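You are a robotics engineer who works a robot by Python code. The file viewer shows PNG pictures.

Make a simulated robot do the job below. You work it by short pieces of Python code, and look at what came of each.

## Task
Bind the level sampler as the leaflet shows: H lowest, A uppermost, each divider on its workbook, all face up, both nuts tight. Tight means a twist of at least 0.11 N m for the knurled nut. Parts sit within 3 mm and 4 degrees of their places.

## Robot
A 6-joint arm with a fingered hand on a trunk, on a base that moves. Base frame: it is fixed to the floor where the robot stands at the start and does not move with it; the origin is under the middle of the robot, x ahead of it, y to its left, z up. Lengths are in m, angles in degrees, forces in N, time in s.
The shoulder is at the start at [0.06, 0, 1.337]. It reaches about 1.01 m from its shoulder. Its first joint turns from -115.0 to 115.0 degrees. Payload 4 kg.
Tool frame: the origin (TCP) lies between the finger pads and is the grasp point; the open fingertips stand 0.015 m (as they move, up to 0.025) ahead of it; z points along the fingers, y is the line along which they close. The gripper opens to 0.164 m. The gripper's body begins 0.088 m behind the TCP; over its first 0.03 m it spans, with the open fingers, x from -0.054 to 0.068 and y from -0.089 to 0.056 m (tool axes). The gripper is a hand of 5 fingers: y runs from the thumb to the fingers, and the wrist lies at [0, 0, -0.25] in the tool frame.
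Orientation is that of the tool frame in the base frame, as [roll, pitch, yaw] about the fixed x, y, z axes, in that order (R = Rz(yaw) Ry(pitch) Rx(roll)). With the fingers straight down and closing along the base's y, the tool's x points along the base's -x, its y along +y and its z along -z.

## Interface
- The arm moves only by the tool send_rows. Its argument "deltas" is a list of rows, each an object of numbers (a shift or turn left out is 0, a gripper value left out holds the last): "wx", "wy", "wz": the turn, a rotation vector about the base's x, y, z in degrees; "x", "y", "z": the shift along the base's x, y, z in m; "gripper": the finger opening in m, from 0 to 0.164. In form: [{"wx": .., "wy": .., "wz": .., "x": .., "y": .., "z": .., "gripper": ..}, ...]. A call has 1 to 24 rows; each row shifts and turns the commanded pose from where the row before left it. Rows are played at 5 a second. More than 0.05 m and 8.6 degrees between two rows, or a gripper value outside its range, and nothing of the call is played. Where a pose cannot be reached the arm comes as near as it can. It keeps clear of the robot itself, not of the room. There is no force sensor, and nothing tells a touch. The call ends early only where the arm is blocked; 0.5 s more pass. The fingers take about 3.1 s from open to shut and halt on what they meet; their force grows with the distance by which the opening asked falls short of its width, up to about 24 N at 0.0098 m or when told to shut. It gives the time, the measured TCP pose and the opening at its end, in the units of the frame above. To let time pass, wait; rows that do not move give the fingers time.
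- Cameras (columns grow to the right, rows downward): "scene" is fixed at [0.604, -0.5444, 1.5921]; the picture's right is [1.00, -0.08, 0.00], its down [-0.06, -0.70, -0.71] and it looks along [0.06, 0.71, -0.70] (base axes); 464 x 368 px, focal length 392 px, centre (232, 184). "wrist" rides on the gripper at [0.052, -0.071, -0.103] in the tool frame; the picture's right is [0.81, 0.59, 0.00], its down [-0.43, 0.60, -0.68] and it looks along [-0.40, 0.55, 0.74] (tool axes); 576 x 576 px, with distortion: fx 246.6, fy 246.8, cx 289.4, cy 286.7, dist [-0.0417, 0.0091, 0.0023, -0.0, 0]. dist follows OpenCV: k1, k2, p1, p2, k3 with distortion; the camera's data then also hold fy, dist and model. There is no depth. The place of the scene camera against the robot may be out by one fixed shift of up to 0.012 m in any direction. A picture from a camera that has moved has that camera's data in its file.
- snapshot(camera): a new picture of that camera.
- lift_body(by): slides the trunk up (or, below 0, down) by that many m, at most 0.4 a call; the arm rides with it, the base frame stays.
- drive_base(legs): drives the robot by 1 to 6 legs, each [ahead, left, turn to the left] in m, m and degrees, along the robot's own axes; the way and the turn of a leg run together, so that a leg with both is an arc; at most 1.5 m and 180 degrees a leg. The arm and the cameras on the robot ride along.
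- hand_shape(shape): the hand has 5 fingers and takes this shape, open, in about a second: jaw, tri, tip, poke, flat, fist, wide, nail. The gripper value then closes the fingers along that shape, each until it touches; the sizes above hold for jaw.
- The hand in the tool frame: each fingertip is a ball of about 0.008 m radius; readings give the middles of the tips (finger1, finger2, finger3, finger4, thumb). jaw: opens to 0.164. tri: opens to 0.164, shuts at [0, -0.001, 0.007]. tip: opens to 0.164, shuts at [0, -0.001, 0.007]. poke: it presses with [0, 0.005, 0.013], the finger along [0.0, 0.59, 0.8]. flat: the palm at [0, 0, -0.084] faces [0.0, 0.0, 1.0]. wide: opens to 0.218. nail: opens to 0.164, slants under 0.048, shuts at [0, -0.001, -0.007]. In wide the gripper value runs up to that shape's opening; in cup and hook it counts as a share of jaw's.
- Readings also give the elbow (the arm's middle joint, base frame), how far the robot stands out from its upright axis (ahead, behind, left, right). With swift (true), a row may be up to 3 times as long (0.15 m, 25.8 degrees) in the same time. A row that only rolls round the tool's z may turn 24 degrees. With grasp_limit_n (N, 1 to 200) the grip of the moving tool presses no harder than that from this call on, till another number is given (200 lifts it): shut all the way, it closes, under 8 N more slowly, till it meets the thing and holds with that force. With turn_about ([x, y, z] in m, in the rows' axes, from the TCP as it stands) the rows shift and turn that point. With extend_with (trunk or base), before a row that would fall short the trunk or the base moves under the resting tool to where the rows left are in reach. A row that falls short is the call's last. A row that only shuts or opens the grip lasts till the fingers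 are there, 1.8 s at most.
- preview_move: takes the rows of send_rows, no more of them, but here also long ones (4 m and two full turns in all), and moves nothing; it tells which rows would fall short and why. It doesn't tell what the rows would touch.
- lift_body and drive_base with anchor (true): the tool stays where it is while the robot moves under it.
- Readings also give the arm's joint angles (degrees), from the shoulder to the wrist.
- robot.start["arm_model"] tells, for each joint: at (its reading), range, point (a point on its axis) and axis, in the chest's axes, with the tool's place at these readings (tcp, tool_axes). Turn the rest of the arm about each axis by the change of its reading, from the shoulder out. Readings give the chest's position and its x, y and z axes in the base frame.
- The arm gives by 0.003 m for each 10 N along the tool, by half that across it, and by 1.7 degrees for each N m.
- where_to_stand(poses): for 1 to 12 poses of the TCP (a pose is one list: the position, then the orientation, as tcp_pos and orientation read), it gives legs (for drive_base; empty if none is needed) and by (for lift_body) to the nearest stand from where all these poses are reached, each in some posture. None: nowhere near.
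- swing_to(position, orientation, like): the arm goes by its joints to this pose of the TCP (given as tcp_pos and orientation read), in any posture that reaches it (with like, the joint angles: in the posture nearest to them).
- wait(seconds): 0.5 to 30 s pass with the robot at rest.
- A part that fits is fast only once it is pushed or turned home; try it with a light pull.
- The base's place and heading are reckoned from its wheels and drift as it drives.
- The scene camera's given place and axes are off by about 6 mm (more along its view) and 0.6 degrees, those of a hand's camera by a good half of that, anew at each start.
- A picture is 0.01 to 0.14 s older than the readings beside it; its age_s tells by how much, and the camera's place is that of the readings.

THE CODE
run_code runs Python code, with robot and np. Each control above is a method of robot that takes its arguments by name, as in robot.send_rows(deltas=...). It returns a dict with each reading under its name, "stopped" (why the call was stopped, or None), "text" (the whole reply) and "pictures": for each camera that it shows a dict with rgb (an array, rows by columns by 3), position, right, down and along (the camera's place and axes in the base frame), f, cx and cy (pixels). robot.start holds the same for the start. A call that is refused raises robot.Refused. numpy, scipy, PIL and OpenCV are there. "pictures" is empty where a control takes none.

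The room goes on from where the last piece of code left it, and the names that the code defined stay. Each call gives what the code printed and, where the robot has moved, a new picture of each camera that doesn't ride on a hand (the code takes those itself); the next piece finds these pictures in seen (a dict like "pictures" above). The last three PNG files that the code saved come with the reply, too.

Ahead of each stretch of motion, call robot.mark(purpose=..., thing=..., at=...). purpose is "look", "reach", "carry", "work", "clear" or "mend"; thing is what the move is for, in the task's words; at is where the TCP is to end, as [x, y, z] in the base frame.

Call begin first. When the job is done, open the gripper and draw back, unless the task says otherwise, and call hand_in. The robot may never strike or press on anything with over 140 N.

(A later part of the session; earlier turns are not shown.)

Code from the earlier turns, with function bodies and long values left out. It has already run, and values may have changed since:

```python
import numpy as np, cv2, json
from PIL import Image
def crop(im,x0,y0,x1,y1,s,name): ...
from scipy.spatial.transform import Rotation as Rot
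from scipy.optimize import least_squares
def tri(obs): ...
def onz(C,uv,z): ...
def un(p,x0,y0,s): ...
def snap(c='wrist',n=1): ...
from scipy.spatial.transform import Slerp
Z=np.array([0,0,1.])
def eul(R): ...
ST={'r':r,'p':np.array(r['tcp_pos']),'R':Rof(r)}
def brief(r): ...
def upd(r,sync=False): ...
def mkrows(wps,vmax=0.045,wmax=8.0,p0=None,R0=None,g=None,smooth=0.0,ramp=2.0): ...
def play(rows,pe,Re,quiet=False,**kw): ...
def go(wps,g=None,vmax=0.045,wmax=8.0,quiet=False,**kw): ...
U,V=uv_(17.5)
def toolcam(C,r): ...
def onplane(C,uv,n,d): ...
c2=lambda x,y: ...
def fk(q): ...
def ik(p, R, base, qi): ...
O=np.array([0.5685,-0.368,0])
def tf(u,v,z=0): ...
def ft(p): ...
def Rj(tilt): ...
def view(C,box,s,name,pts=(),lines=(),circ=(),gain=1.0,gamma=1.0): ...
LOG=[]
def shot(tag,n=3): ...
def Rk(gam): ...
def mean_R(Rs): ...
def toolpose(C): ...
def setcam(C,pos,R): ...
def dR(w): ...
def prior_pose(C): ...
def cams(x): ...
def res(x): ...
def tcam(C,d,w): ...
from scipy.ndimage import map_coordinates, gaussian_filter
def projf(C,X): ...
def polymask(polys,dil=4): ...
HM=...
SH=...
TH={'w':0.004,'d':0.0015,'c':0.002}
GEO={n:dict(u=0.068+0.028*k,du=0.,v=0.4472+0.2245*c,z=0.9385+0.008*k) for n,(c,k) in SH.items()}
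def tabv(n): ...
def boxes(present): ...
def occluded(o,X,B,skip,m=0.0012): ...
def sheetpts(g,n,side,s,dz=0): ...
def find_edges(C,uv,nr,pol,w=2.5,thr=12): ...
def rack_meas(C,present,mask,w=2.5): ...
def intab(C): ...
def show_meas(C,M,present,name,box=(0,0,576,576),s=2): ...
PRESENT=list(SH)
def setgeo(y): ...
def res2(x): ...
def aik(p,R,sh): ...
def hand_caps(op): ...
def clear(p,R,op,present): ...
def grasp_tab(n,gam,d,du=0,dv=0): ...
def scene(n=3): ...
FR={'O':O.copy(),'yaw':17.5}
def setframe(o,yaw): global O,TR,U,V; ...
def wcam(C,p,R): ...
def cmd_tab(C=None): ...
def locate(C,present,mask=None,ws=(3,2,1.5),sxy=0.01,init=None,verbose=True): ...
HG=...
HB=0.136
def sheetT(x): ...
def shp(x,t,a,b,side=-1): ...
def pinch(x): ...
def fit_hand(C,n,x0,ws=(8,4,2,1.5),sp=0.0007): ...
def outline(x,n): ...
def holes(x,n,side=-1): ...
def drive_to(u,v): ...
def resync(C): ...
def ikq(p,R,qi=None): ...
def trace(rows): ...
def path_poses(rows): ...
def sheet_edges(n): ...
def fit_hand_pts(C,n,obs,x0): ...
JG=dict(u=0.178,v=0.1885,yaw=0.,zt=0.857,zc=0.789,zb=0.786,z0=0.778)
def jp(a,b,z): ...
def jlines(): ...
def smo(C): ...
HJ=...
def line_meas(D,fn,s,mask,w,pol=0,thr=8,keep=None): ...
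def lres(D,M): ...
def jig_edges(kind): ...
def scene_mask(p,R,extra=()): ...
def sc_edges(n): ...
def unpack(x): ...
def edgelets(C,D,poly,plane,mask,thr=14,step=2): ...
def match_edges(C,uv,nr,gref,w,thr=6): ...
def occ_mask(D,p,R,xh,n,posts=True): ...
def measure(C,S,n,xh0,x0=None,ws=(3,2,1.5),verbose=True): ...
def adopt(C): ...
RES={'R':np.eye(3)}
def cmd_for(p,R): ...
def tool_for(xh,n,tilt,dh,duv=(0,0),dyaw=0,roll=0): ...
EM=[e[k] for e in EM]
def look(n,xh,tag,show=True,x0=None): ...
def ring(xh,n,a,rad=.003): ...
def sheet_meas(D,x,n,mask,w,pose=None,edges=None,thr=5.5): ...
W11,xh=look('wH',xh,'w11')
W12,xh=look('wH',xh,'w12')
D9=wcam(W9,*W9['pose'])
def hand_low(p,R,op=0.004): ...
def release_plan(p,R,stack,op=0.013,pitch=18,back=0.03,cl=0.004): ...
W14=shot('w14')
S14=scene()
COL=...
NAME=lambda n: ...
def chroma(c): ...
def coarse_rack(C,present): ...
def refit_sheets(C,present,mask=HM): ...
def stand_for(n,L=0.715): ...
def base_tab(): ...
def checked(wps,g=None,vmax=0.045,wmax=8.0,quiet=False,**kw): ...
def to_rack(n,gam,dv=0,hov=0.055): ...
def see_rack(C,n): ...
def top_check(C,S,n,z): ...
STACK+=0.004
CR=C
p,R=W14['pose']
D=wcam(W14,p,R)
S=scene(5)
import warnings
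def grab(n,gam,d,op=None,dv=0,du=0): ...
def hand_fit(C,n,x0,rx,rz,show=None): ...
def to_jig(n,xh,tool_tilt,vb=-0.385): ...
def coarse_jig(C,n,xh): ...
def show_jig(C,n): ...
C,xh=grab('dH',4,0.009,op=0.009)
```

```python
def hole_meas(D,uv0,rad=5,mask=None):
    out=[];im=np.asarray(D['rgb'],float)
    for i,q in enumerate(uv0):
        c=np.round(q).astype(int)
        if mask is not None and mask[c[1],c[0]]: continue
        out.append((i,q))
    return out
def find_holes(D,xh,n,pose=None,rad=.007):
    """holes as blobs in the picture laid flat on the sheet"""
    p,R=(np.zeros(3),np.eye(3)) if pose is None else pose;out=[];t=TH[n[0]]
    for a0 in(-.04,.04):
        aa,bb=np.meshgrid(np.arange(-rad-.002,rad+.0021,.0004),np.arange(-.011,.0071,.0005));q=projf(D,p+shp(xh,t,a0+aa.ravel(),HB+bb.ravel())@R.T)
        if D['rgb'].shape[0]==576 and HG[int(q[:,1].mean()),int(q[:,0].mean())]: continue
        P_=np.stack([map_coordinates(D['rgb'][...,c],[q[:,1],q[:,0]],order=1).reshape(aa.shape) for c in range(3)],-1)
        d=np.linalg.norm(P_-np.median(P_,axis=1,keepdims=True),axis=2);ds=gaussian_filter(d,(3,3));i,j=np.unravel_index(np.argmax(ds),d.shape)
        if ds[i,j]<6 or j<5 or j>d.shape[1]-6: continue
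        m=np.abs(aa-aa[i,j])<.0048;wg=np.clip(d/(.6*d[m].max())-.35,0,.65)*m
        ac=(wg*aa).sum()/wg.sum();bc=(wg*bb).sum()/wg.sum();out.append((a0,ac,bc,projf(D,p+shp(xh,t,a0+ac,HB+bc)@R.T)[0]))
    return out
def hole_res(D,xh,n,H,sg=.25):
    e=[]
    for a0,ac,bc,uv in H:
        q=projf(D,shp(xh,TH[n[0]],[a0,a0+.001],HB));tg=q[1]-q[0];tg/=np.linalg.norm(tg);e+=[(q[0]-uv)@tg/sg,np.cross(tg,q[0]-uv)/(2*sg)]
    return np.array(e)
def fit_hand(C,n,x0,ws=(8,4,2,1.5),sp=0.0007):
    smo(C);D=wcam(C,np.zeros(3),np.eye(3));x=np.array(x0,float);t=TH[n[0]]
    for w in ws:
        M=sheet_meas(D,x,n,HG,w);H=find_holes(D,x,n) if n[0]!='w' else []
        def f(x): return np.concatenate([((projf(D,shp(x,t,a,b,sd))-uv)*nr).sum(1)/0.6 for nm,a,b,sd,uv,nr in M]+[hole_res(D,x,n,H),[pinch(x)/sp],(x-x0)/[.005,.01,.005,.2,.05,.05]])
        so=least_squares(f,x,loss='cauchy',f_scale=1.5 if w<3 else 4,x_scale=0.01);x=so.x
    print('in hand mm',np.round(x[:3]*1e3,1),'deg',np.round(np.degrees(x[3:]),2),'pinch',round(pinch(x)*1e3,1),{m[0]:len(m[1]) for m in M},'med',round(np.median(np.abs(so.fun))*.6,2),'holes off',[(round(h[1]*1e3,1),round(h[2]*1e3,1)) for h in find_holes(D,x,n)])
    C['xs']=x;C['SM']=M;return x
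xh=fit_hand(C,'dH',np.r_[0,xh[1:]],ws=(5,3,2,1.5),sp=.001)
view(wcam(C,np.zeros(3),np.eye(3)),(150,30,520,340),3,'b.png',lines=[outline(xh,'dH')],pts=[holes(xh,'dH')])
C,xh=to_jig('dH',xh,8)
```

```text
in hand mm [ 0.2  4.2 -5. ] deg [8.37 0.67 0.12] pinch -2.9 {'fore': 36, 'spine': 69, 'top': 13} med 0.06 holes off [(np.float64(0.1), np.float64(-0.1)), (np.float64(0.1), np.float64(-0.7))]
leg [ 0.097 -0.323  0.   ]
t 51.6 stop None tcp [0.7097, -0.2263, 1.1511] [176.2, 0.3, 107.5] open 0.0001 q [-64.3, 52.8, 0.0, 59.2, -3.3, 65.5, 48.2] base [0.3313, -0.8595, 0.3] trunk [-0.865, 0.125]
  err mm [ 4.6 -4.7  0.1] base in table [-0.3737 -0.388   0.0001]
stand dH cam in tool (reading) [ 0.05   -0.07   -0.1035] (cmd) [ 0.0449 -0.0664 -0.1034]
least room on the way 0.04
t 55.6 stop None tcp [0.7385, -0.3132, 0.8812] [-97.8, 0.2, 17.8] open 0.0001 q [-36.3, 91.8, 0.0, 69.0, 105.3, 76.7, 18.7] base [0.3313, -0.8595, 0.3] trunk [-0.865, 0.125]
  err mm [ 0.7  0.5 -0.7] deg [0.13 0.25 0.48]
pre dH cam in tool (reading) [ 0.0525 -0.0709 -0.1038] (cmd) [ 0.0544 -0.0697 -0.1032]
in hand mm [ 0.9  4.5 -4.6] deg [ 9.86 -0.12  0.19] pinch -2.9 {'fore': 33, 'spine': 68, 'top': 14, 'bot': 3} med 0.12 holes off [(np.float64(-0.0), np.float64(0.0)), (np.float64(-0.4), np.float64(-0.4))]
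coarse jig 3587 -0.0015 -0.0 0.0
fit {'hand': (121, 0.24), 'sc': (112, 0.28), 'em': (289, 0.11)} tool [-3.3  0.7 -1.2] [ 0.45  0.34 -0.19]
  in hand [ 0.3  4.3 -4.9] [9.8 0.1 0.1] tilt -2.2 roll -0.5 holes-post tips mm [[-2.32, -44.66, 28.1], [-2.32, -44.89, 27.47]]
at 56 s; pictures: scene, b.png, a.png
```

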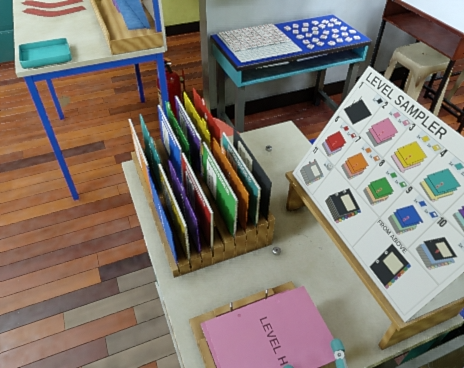

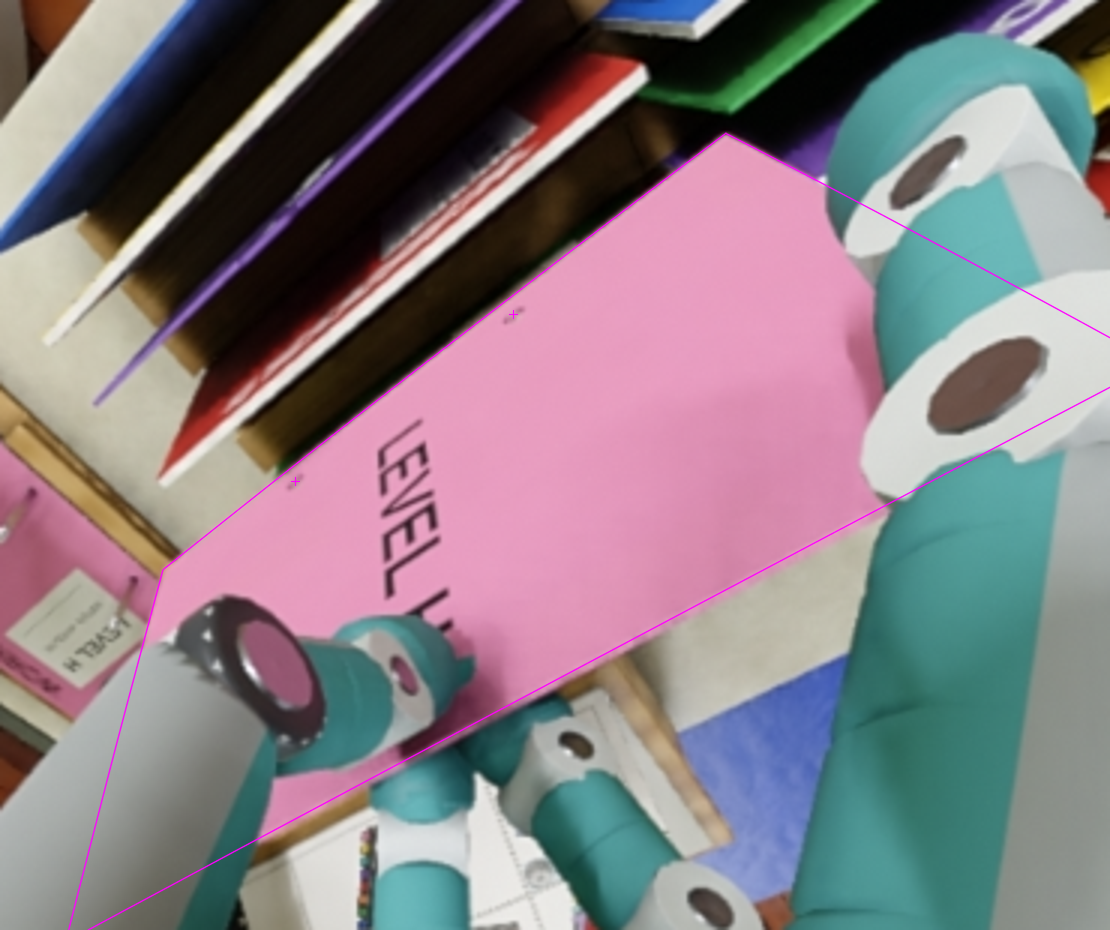

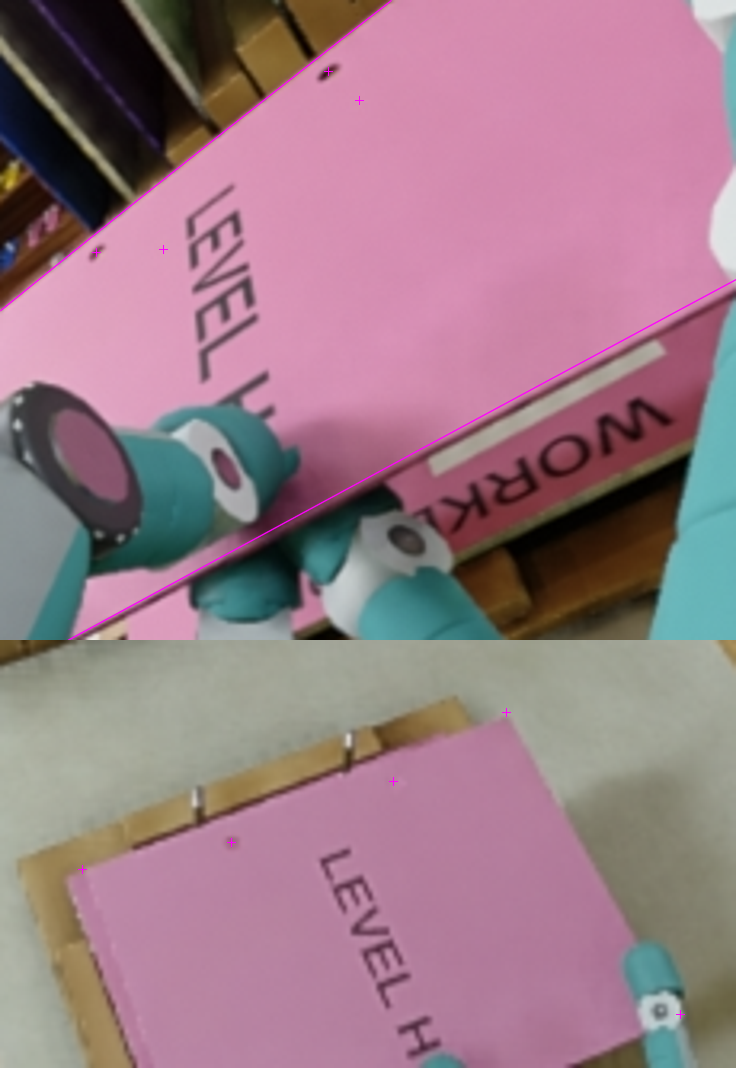

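```python
def pinch(x):
    f=np.array(ST['r']['fingertips']);c=(f[4]+(f[1]+f[2])/2)/2;c[0]=0
    o,R=sheetT(x);return (c-o)@R[:,1]
def sc_edges(n):
    E=[(nm,a,b,tg,out,-1) for nm,a,b,tg,out,sd in sheet_edges(n)]
    return [e for e in E if not(e[0]=='fore' or(e[0]=='bot' and(n[0]=='w' or STACK>0.825)))]
def measure(C,S,n,xh0,x0=None,ws=(3,2,1.5),verbose=True):
    smo(C);smo(S);t=TH[n[0]];p0,R0=cmd_tab(C);x=np.r_[np.zeros(6) if x0 is None else x0,xh0];DT=wcam(C,np.zeros(3),np.eye(3))
    un_=lambda x:(p0+x[:3],dR(x[3:6])@R0,x[6:12])
    for it,w in enumerate(ws):
        p,R,xh=un_(x);D=wcam(C,p,R)
        Mh=sheet_meas(DT,xh,n,HG,min(w,2));Ms=sheet_meas(S,xh,n,scene_mask(p,R),2 if w>2 else 1.25,pose=(p,R),edges=sc_edges(n))
        hz=(p+holes(xh,n)@R.T)[:,2].min();H=find_holes(DT,xh,n) if(n[0]!='w' and hz>JG['zt']+.001) else []
        om=occ_mask(D,p,R,xh,n);uv=projf(D,EM[0]);tg=projf(D,EM[1])-uv;tg/=np.linalg.norm(tg,axis=1)[:,None];nr=np.stack([-tg[:,1],tg[:,0]],1)
        ii=np.clip(np.round(uv).astype(int),0,575);off,ok=match_edges(C,uv,nr,EM[2],w);ok&=~om[ii[:,1],ii[:,0]]&(uv.min(1)>4)
        Xe,ue,ne=EM[0][ok],(uv+off[:,None]*nr)[ok],nr[ok]
        def parts(x):
            p,R,xh=un_(x);e={}
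            e['hand']=np.concatenate([((projf(DT,shp(xh,t,a,b,sd))-uv)*nr).sum(1)/(2.5 if nm=='fore' and n[0]!='w' else .6) for nm,a,b,sd,uv,nr in Mh]+[hole_res(DT,xh,n,H)])
            e['sc']=np.concatenate([((projf(S,p+shp(xh,t,a,b,sd)@R.T)-uv)*nr).sum(1)/.6 for nm,a,b,sd,uv,nr in Ms]+[[0]])
            e['em']=((projf(wcam(C,p,R),Xe)-ue)*ne).sum(1)/.8
            e['pr']=np.r_[x[:6]/[.02,.02,.003,.004,.004,.03],pinch(xh)/.001,(xh-xh0)/[.002,.002,.002,.1,.03,.03]]
            return e
        so=least_squares(lambda x:np.concatenate(list(parts(x).values())),x,loss='cauchy',f_scale=1.5,x_scale=.01);x=so.x
    p,R,xh=un_(x);C['pose']=(p,R);C['xs']=xh;C['x']=x[:6];C['Ms']=Ms;C['Mh']=Mh
    Rs=R@sheetT(xh)[1];C['off']=(p+holes(xh,n,0)@R.T-jp([-.04,.04],0,JG['zt']))*1e3;C['tilt']=-np.degrees(np.arcsin(Rs[2,2]))
    if verbose:
        e=parts(x)
        print(' fit',{k:(len(v),round(float(np.median(np.abs(v))),2)) for k,v in e.items() if k!='pr'},'tool',np.round(x[:3]*1e3,1),np.round(np.degrees(x[3:6]),2))
        print('  in hand',np.round(xh[:3]*1e3,1),np.round(np.degrees(xh[3:]),1),'tilt %.1f roll %.1f'%(C['tilt'],np.degrees(np.arcsin(Rs[2,0]))),'holes-tips mm',np.round(C['off'],2).tolist())
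    return p,R,xh
def shot(tag,n=3):
    C=snap('wrist',n);C['cmd']=(ST['p'].copy(),ST['R'].copy());C['r']=ST['r'];C['tag']=tag;LOG.append(C);return C
def look(n,xh,tag):
    C=shot(tag);C['S']=scene();p,R,xh=measure(C,C['S'],n,xh,np.r_[0,0,0,-Rot.from_matrix(RES['R']).as_rotvec()]);adopt(C);return C,xh
def hover(n,xh,tilt,dh=0.004):
    checked([cmd_for(*tool_for(xh,n,tilt,dh+0.003,(0,-0.026))),cmd_for(*tool_for(xh,n,tilt,dh))],vmax=0.014,wmax=3,quiet=True)
    return look(n,xh,'hover '+n)
C,xh=hover('dH',xh,3);show_jig(C,'dH');print(ST['r']['joint angles'])
```

```text
fit {'hand': (125, 0.15), 'sc': (109, 0.13), 'em': (282, 0.18)} tool [-1.   0.7 -0.3] [ 0.1   0.15 -0.03]
  in hand [-0.9  3.9 -5.5] [9.8 0.5 0. ] tilt 3.4 roll 0.3 holes-tips mm [[-1.05, 0.44, 3.54], [-1.06, -0.2, 4.02]]
[-41.2, 91.6, 0.0, 66.3, 107.3, 69.2, 21.1]
at 57 s; pictures: scene, a.png
```

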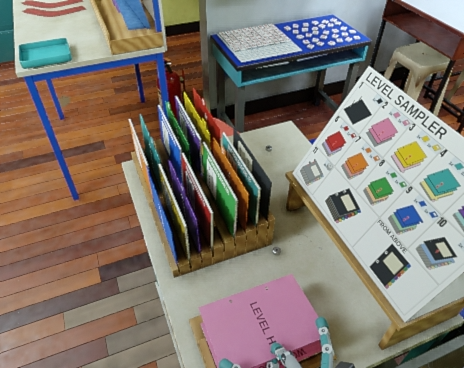

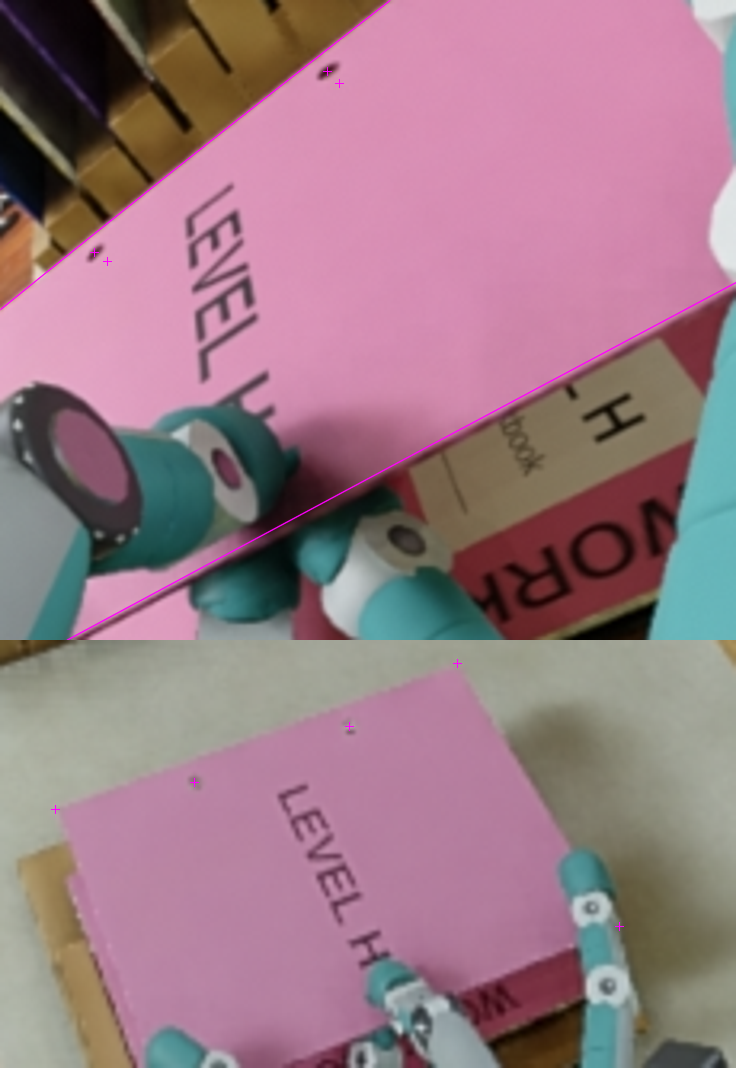

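```python
def thread(n,C,xh,tilt,depth=0.010):
    for it in range(2):
        if np.abs(C['off'][:,:2]).max()<0.65: break
        checked([cmd_for(*tool_for(xh,n,tilt,0.0025))],vmax=0.003,wmax=1,quiet=True);C,xh=look(n,xh,'fine '+n)
    assert np.abs(C['off'][:,:2]).max()<0.9
    p,R=C['pose'];o=C['off'].mean(0)/1e3;q=p-[o[0],o[1],0];h=o[2]-TH[n[0]]/2;x0=xh.copy()
    checked([cmd_for(q-Z*max(h-.001,.0003),R),cmd_for(q-Z*(h+depth),R)],vmax=0.0035,quiet=True)
    C,xh=look(n,xh,'on '+n)
    C['on']=bool(C['off'][:,2].max()<-(depth*1e3-TH[n[0]]*500-2.5));print('threaded',C['on'])
    return C,xh
C,xh=thread('dH',C,xh,3);show_jig(C,'dH')
```

```text
fit {'hand': (125, 0.13), 'sc': (112, 0.1), 'em': (281, 0.2)} tool [ 0.4 -0.  -0.1] [0.02 0.38 0.03]
  in hand [-0.9  4.  -5.4] [9.9 0.6 0. ] tilt 2.9 roll -0.2 holes-tips mm [[0.34, 0.09, 2.98], [0.34, 0.1, 2.68]]
 fit {'hand': (105, 0.33), 'sc': (109, 0.14), 'em': (245, 0.14)} tool [-0.3 -0.2  0.4] [-0.04  0.3   0.03]
  in hand [-1.4  4.8 -5.7] [14.   0.5  0.5] tilt -1.1 roll -0.7 holes-tips mm [[-0.83, -0.44, 0.35], [-0.84, -0.38, -0.6]]
threaded False
at 60 s; pictures: scene, a.png
```

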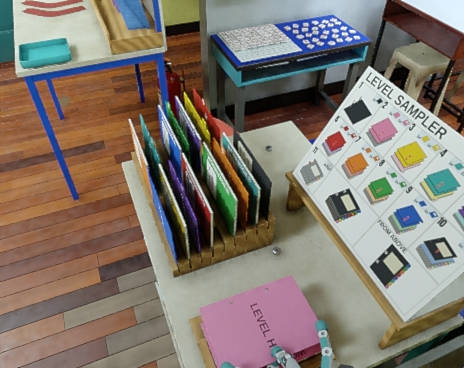

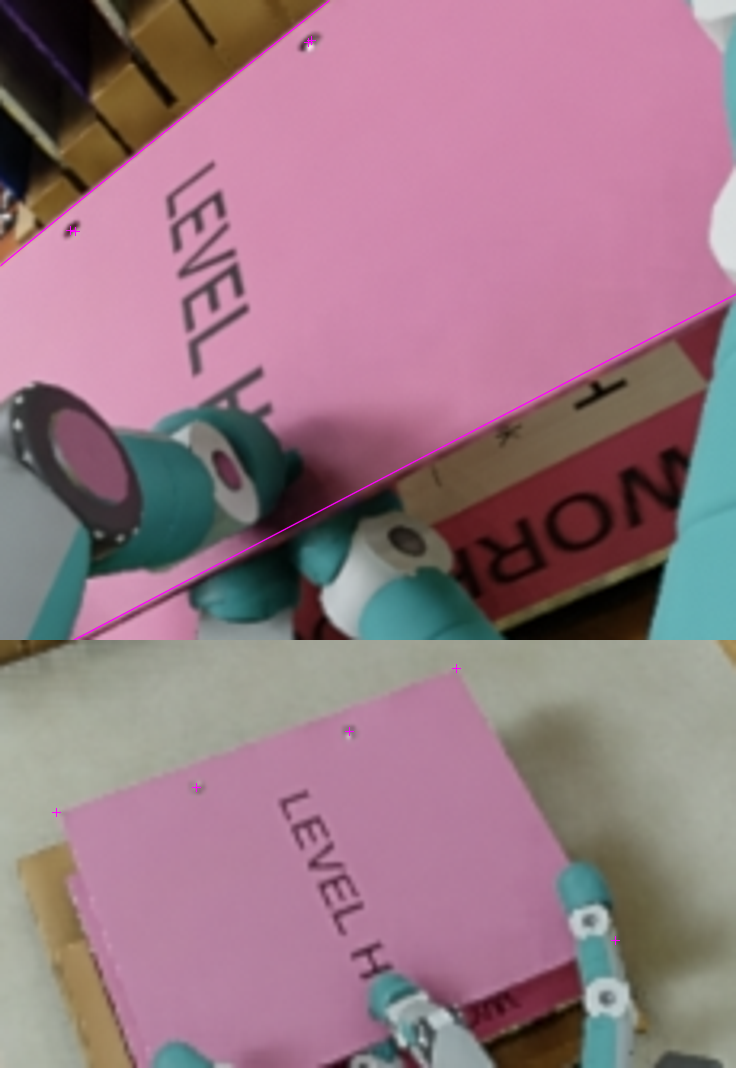

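```python
def flat(D,p,R,xh,n,a0,half=0.008,res=0.00004):
    aa,bb=np.meshgrid(np.arange(-half,half,res),np.arange(half,-half,-res));q=projf(D,p+shp(xh,TH[n[0]],a0+aa.ravel(),HB+bb.ravel())@R.T).astype(np.float32)
    im=cv2.remap(np.clip(D['rgb'],0,255).astype(np.uint8),q[:,0].reshape(aa.shape),q[:,1].reshape(aa.shape),cv2.INTER_CUBIC);c=im.shape[0]//2
    cv2.circle(im,(c,c),int(.003/res),(0,255,0),1);return im
def holeview(Cs,n,name='a.png'):
    rows=[]
    for C in Cs:
        p,R=C['pose'];rows.append(np.hstack([flat(D,p,R,C['xs'],n,a,res=.00006) for D in(wcam(C,p,R),C['S']) for a in(-.04,.04)]))
    Image.fromarray(np.vstack(rows)).save(name)
holeview(LOG[-3:],'dH');crop(C['rgb'],225,110,325,195,11,'b.png')
```

```text
at 60 s; pictures: a.png, b.png
```

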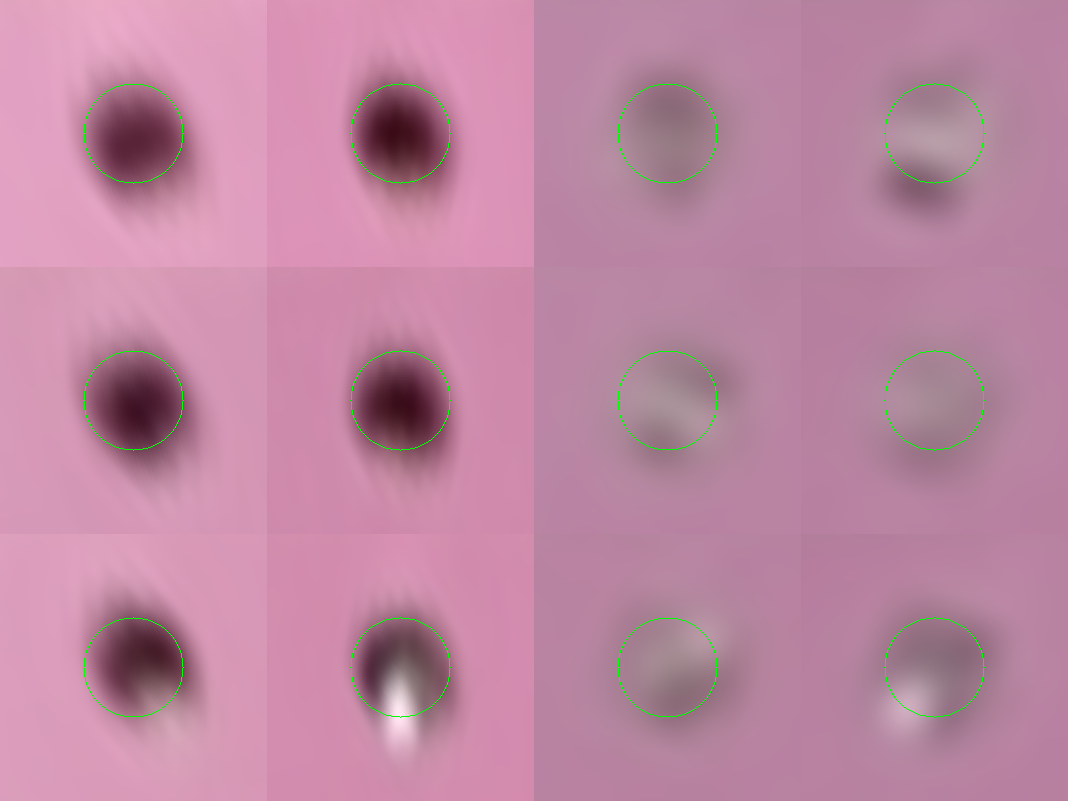

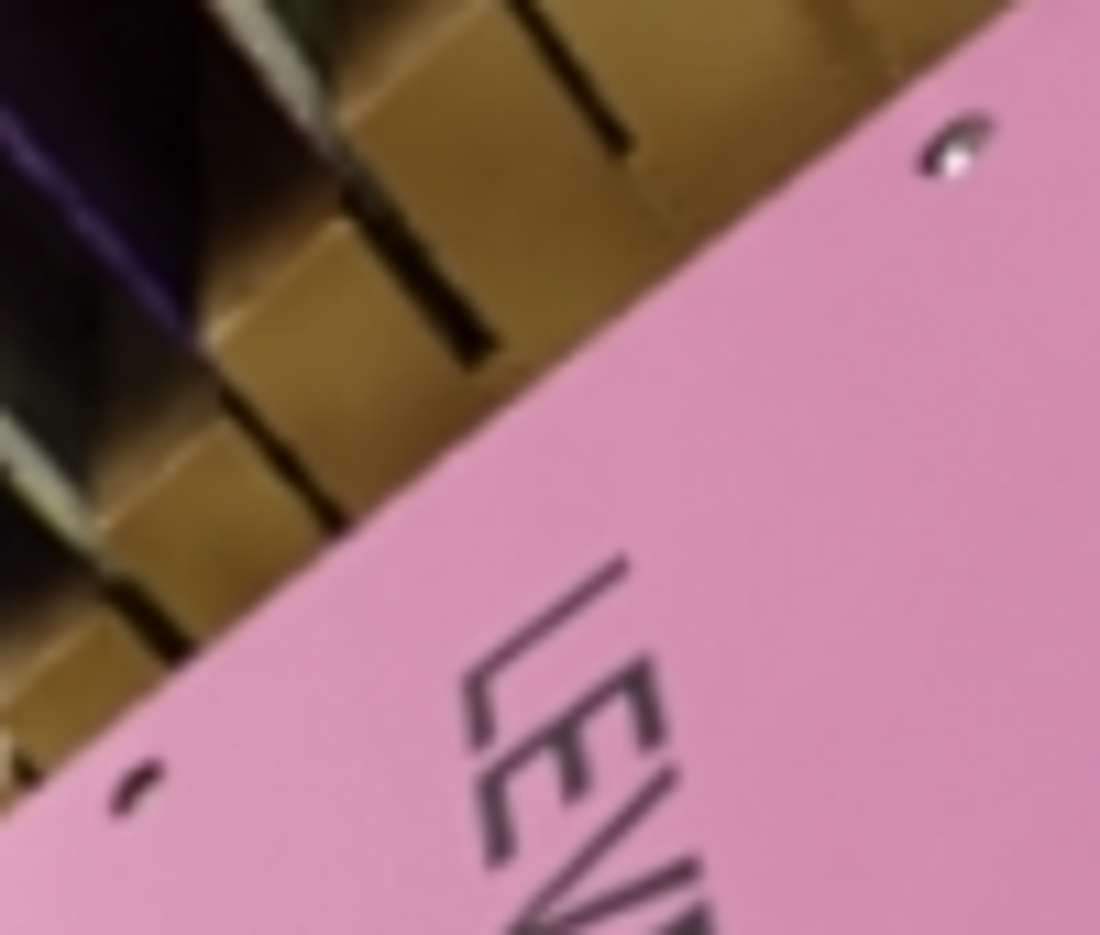

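```python
checked([(ST['p']+U*0.0011+V*0.0003,None)],vmax=0.001,quiet=True)
C=shot('slide');C['S']=scene();xh=hand_fit(C,'dH',xh,rx=np.arange(6,16,1.),rz=np.arange(-3,3.1,1.5))
measure(C,C['S'],'dH',xh,np.r_[0,0,0,-Rot.from_matrix(RES['R']).as_rotvec()]);adopt(C);xh=C['xs'];show_jig(C,'dH')
```

```text
in hand mm [ 0.8  5.8 -4.1] deg [14.42 -0.57  0.53] pinch -0.6 {'fore': 37, 'spine': 69, 'top': 15, 'bot': 9} med 0.11 holes off [(np.float64(-0.2), np.float64(0.5)), (np.float64(-0.2), np.float64(0.1))]
 fit {'hand': (128, 0.18), 'sc': (113, 0.17), 'em': (238, 0.2)} tool [-0.1  0.1 -1. ] [ 0.04  0.36 -0.03]
  in hand [-0.7  5.1 -5.2] [14.2  0.   0.4] tilt -1.4 roll -0.7 holes-tips mm [[-0.28, -0.02, -0.39], [-0.29, 0.71, -1.3]]
at 61 s; pictures: scene, a.png
```

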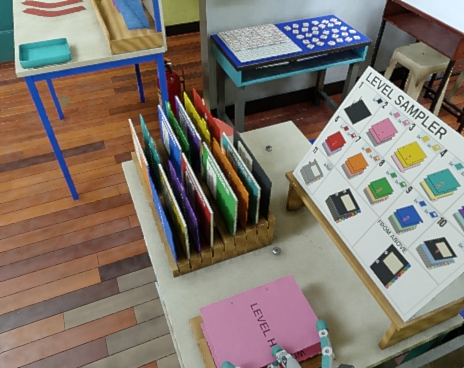

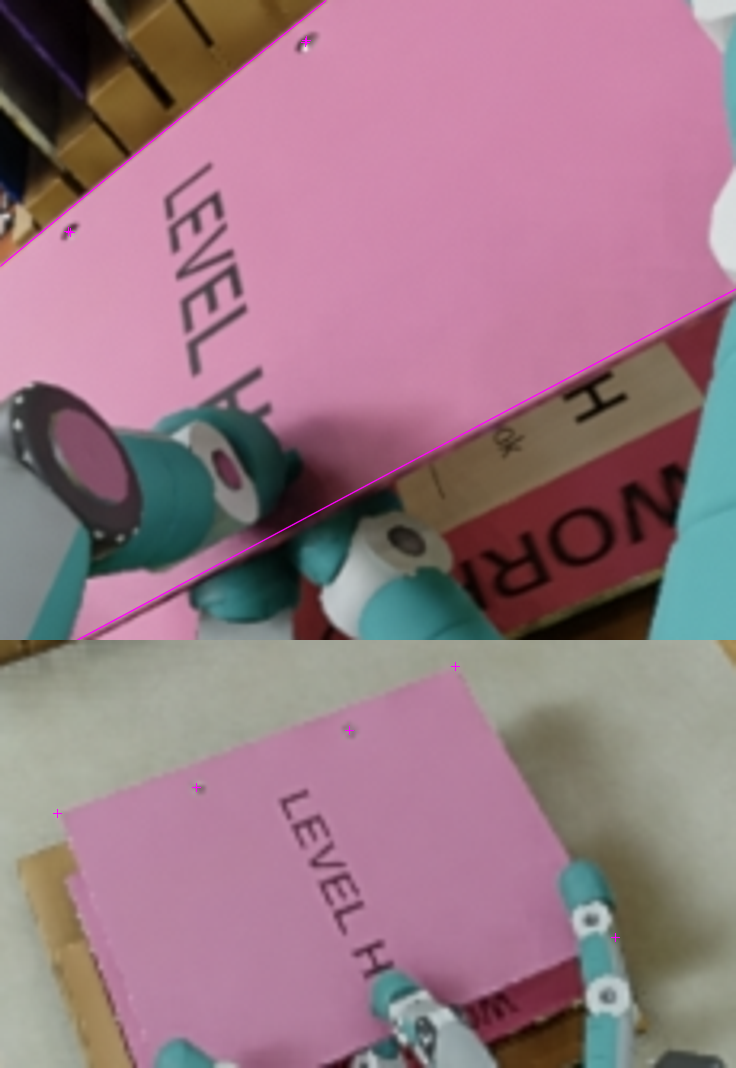

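```python
holeview(LOG[-2:],'dH');crop(C['rgb'],225,110,325,195,11,'b.png')
# for comparison: the workbook on the posts
holeview([W11,W12],'wH','c.png')
```

```text
at 61 s; pictures: a.png, b.png, c.png
```

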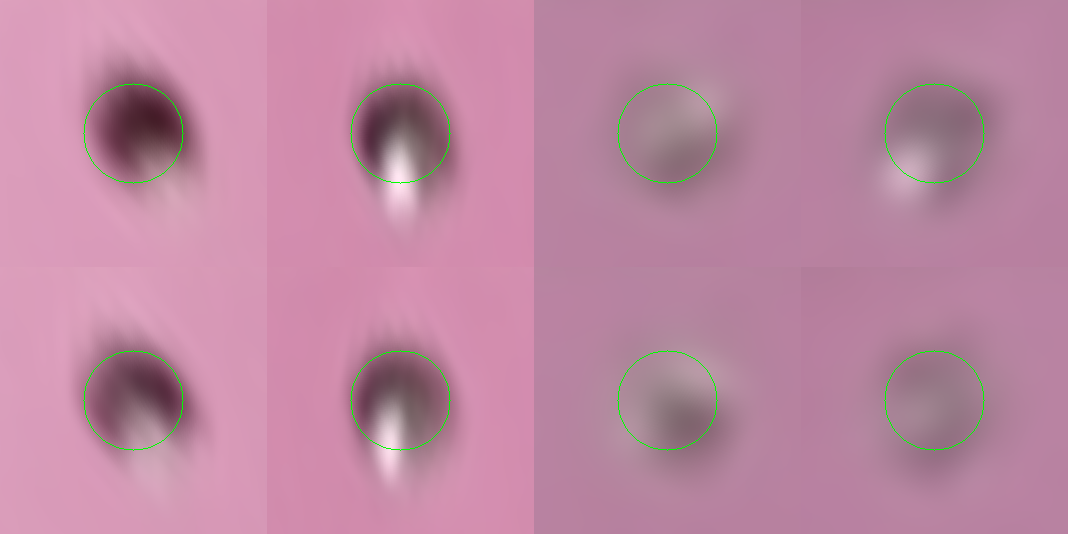

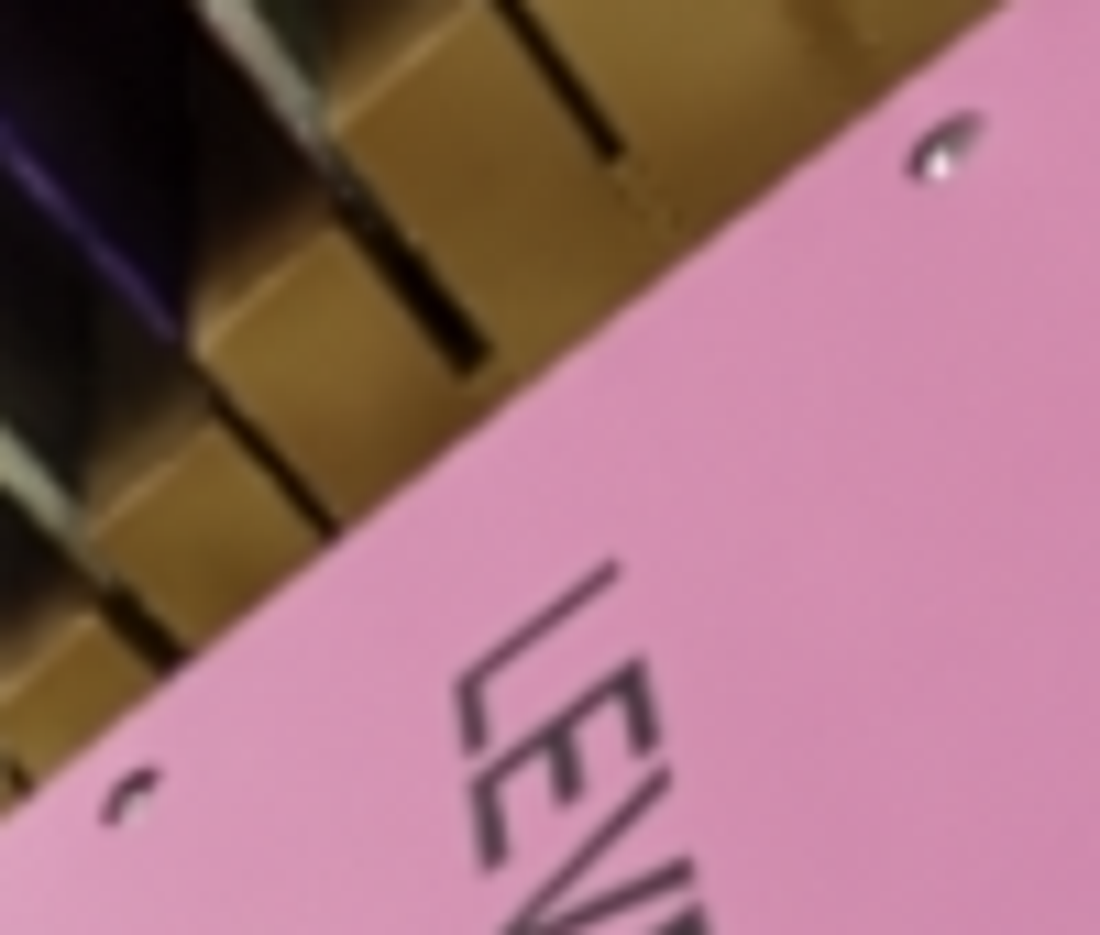

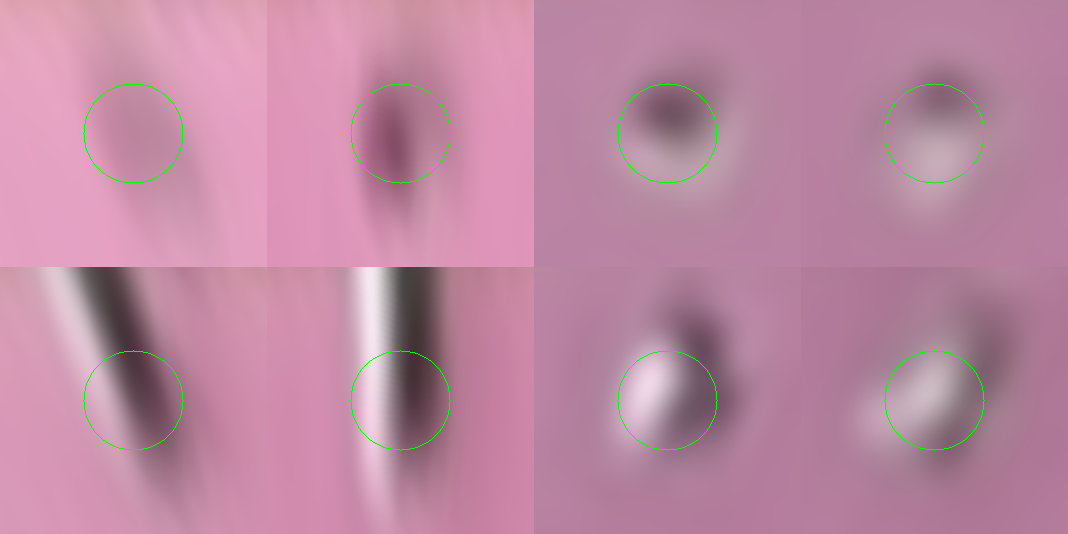

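```python
def look2(n,xh,tag,span=5):
    C=shot(tag);C['S']=scene();r1=np.degrees(xh[3]);r3=np.degrees(xh[5])
    xh=hand_fit(C,n,xh,rx=np.arange(r1-span,r1+span+.1,1.),rz=np.arange(r3-3,r3+3.1,1.5))
    measure(C,C['S'],n,xh,np.r_[0,0,0,-Rot.from_matrix(RES['R']).as_rotvec()]);adopt(C);return C,C['xs']
checked([(ST['p']-Z*0.006,None)],vmax=0.003,quiet=True)
C,xh=look2('dH',xh,'down');show_jig(C,'dH');holeview([C],'dH','b.png')
```

```text
in hand mm [ 0.2  5.4 -4.1] deg [13.4  -0.    0.42] pinch -0.3 {'fore': 36, 'spine': 66, 'top': 14, 'bot': 8} med 0.09 holes off [(np.float64(-0.7), np.float64(1.3)), (np.float64(-0.1), np.float64(1.4))]
 fit {'hand': (123, 0.23), 'sc': (114, 0.2), 'em': (217, 0.23)} tool [ 0.2 -0.5  0.1] [ 0.06  0.28 -0.01]
  in hand [-0.8  4.8 -5.3] [13.2  0.3  0.3] tilt -0.4 roll -0.5 holes-tips mm [[0.55, -0.33, -8.34], [0.55, -0.04, -9.0]]
at 62 s; pictures: scene, a.png, b.png
```

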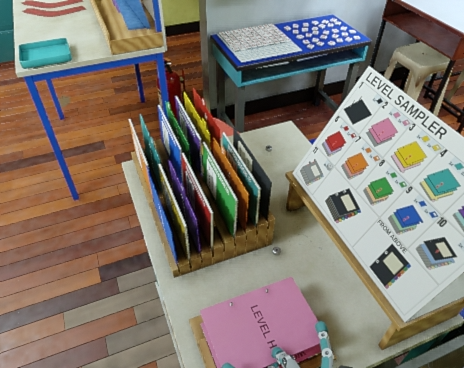

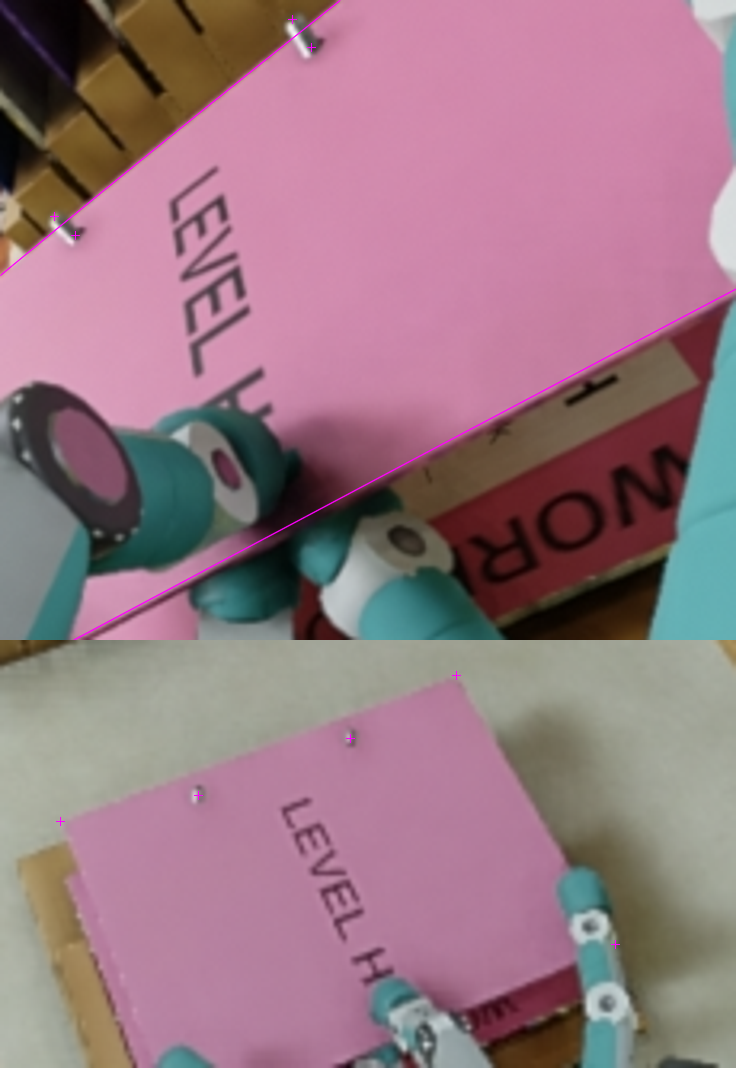

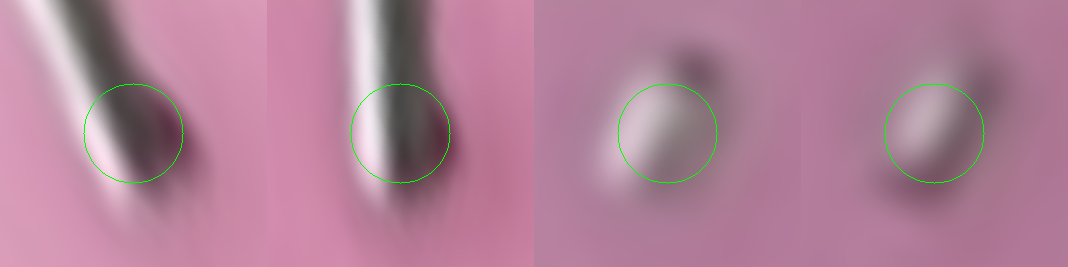

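```python
def put_down(n,C,back=0.03,pitch=20):
    global STACK
    p,R=C['pose'];a,b,c=release_plan(p,R,STACK,pitch=max(pitch,-np.degrees(np.arcsin(R[2,2]))+4),back=back)
    checked([cmd_for(*a)],vmax=0.007,quiet=True)
    robot.mark(purpose='clear',thing=NAME(n),at=cmd_for(*c)[0].tolist())
    upd(robot.send_rows(deltas=[{'gripper':0.012}]))
    checked([cmd_for(*w) for w in b]+[cmd_for(*c)],vmax=0.009,wmax=5,quiet=True)
    C=shot('laid '+n);C['S']=scene();STACK+=TH[n[0]];z=top_check(C,C['S'],n,STACK)
    a=view(C,(190,30,490,330),2.45,None);b=view(C['S'],(185,268,357,368),4.28,None);wd=min(a.shape[1],b.shape[1]);Image.fromarray(np.vstack([a[:,:wd],b[:,:wd]])).save('a.png')
    return C
STACK=0.803
C=put_down('dH',C);STACK=JG['zc']+0.0055
D12=wcam(W12,*W12['pose'])
for z in(0.795,0.797):
    print([np.round(onz(D12,un(q,200,250,4),z)-jp(0,0,0)[0],4) for q in((457,401),(475,490))],[np.round(onz(D9,un(q,280,260,8),z)-jp(0,0,0)[0],4) for q in((725,190),(785,315))])
print(tri([(D12,un((475,490),200,250,4)),(D9,un((422,452),280,260,8))]),onz(D12,un((486,505),200,250,4),JG['zb'])-jp(0,0,0)[0])
```

```text
top dH corner z [0.8035 0.8031 0.8    0.8004] expected 0.8045 holes off mm [[-0.8, -2.0], [-0.8, -1.8]] med 0.17
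[array([-0.0217, -0.1344,  0.795 ]), array([-0.0197, -0.152 ,  0.795 ])] [array([ 0.0185, -0.1337,  0.795 ]), array([ 0.0195, -0.1511,  0.795 ])]
[array([-0.0208, -0.1357,  0.797 ]), array([-0.0189, -0.1531,  0.797 ])] [array([ 0.0188, -0.1353,  0.797 ]), array([ 0.0198, -0.1525,  0.797 ])]
(array([0.1628, 0.028 , 0.8102]), [array([-1.4, -0.2]), array([1.1, 0. ])]) [-0.0202 -0.1523  0.7896]
at 67 s; pictures: scene, a.png
```

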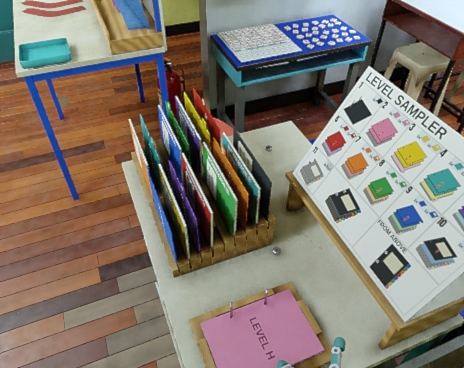

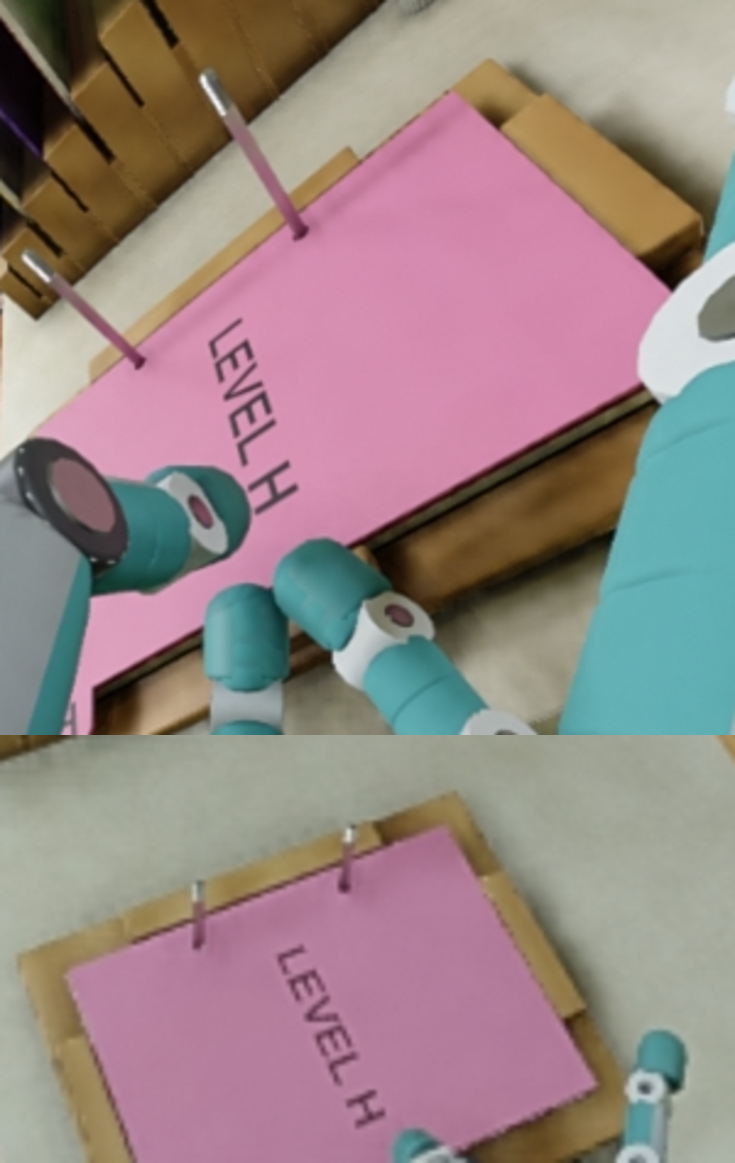

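```python
D=wcam(C,*C['pose'])
view(D,(320,170,470,300),8,'a.png',gamma=0.55)
view(D,(210,260,350,350),8,'b.png',gamma=0.6)
print(C['pose'][0],ft(C['cmd'][0]))
```

```text
[0.1774 0.0307 0.8336] [0.1784 0.0297 0.8331]
at 67 s; pictures: a.png, b.png
```

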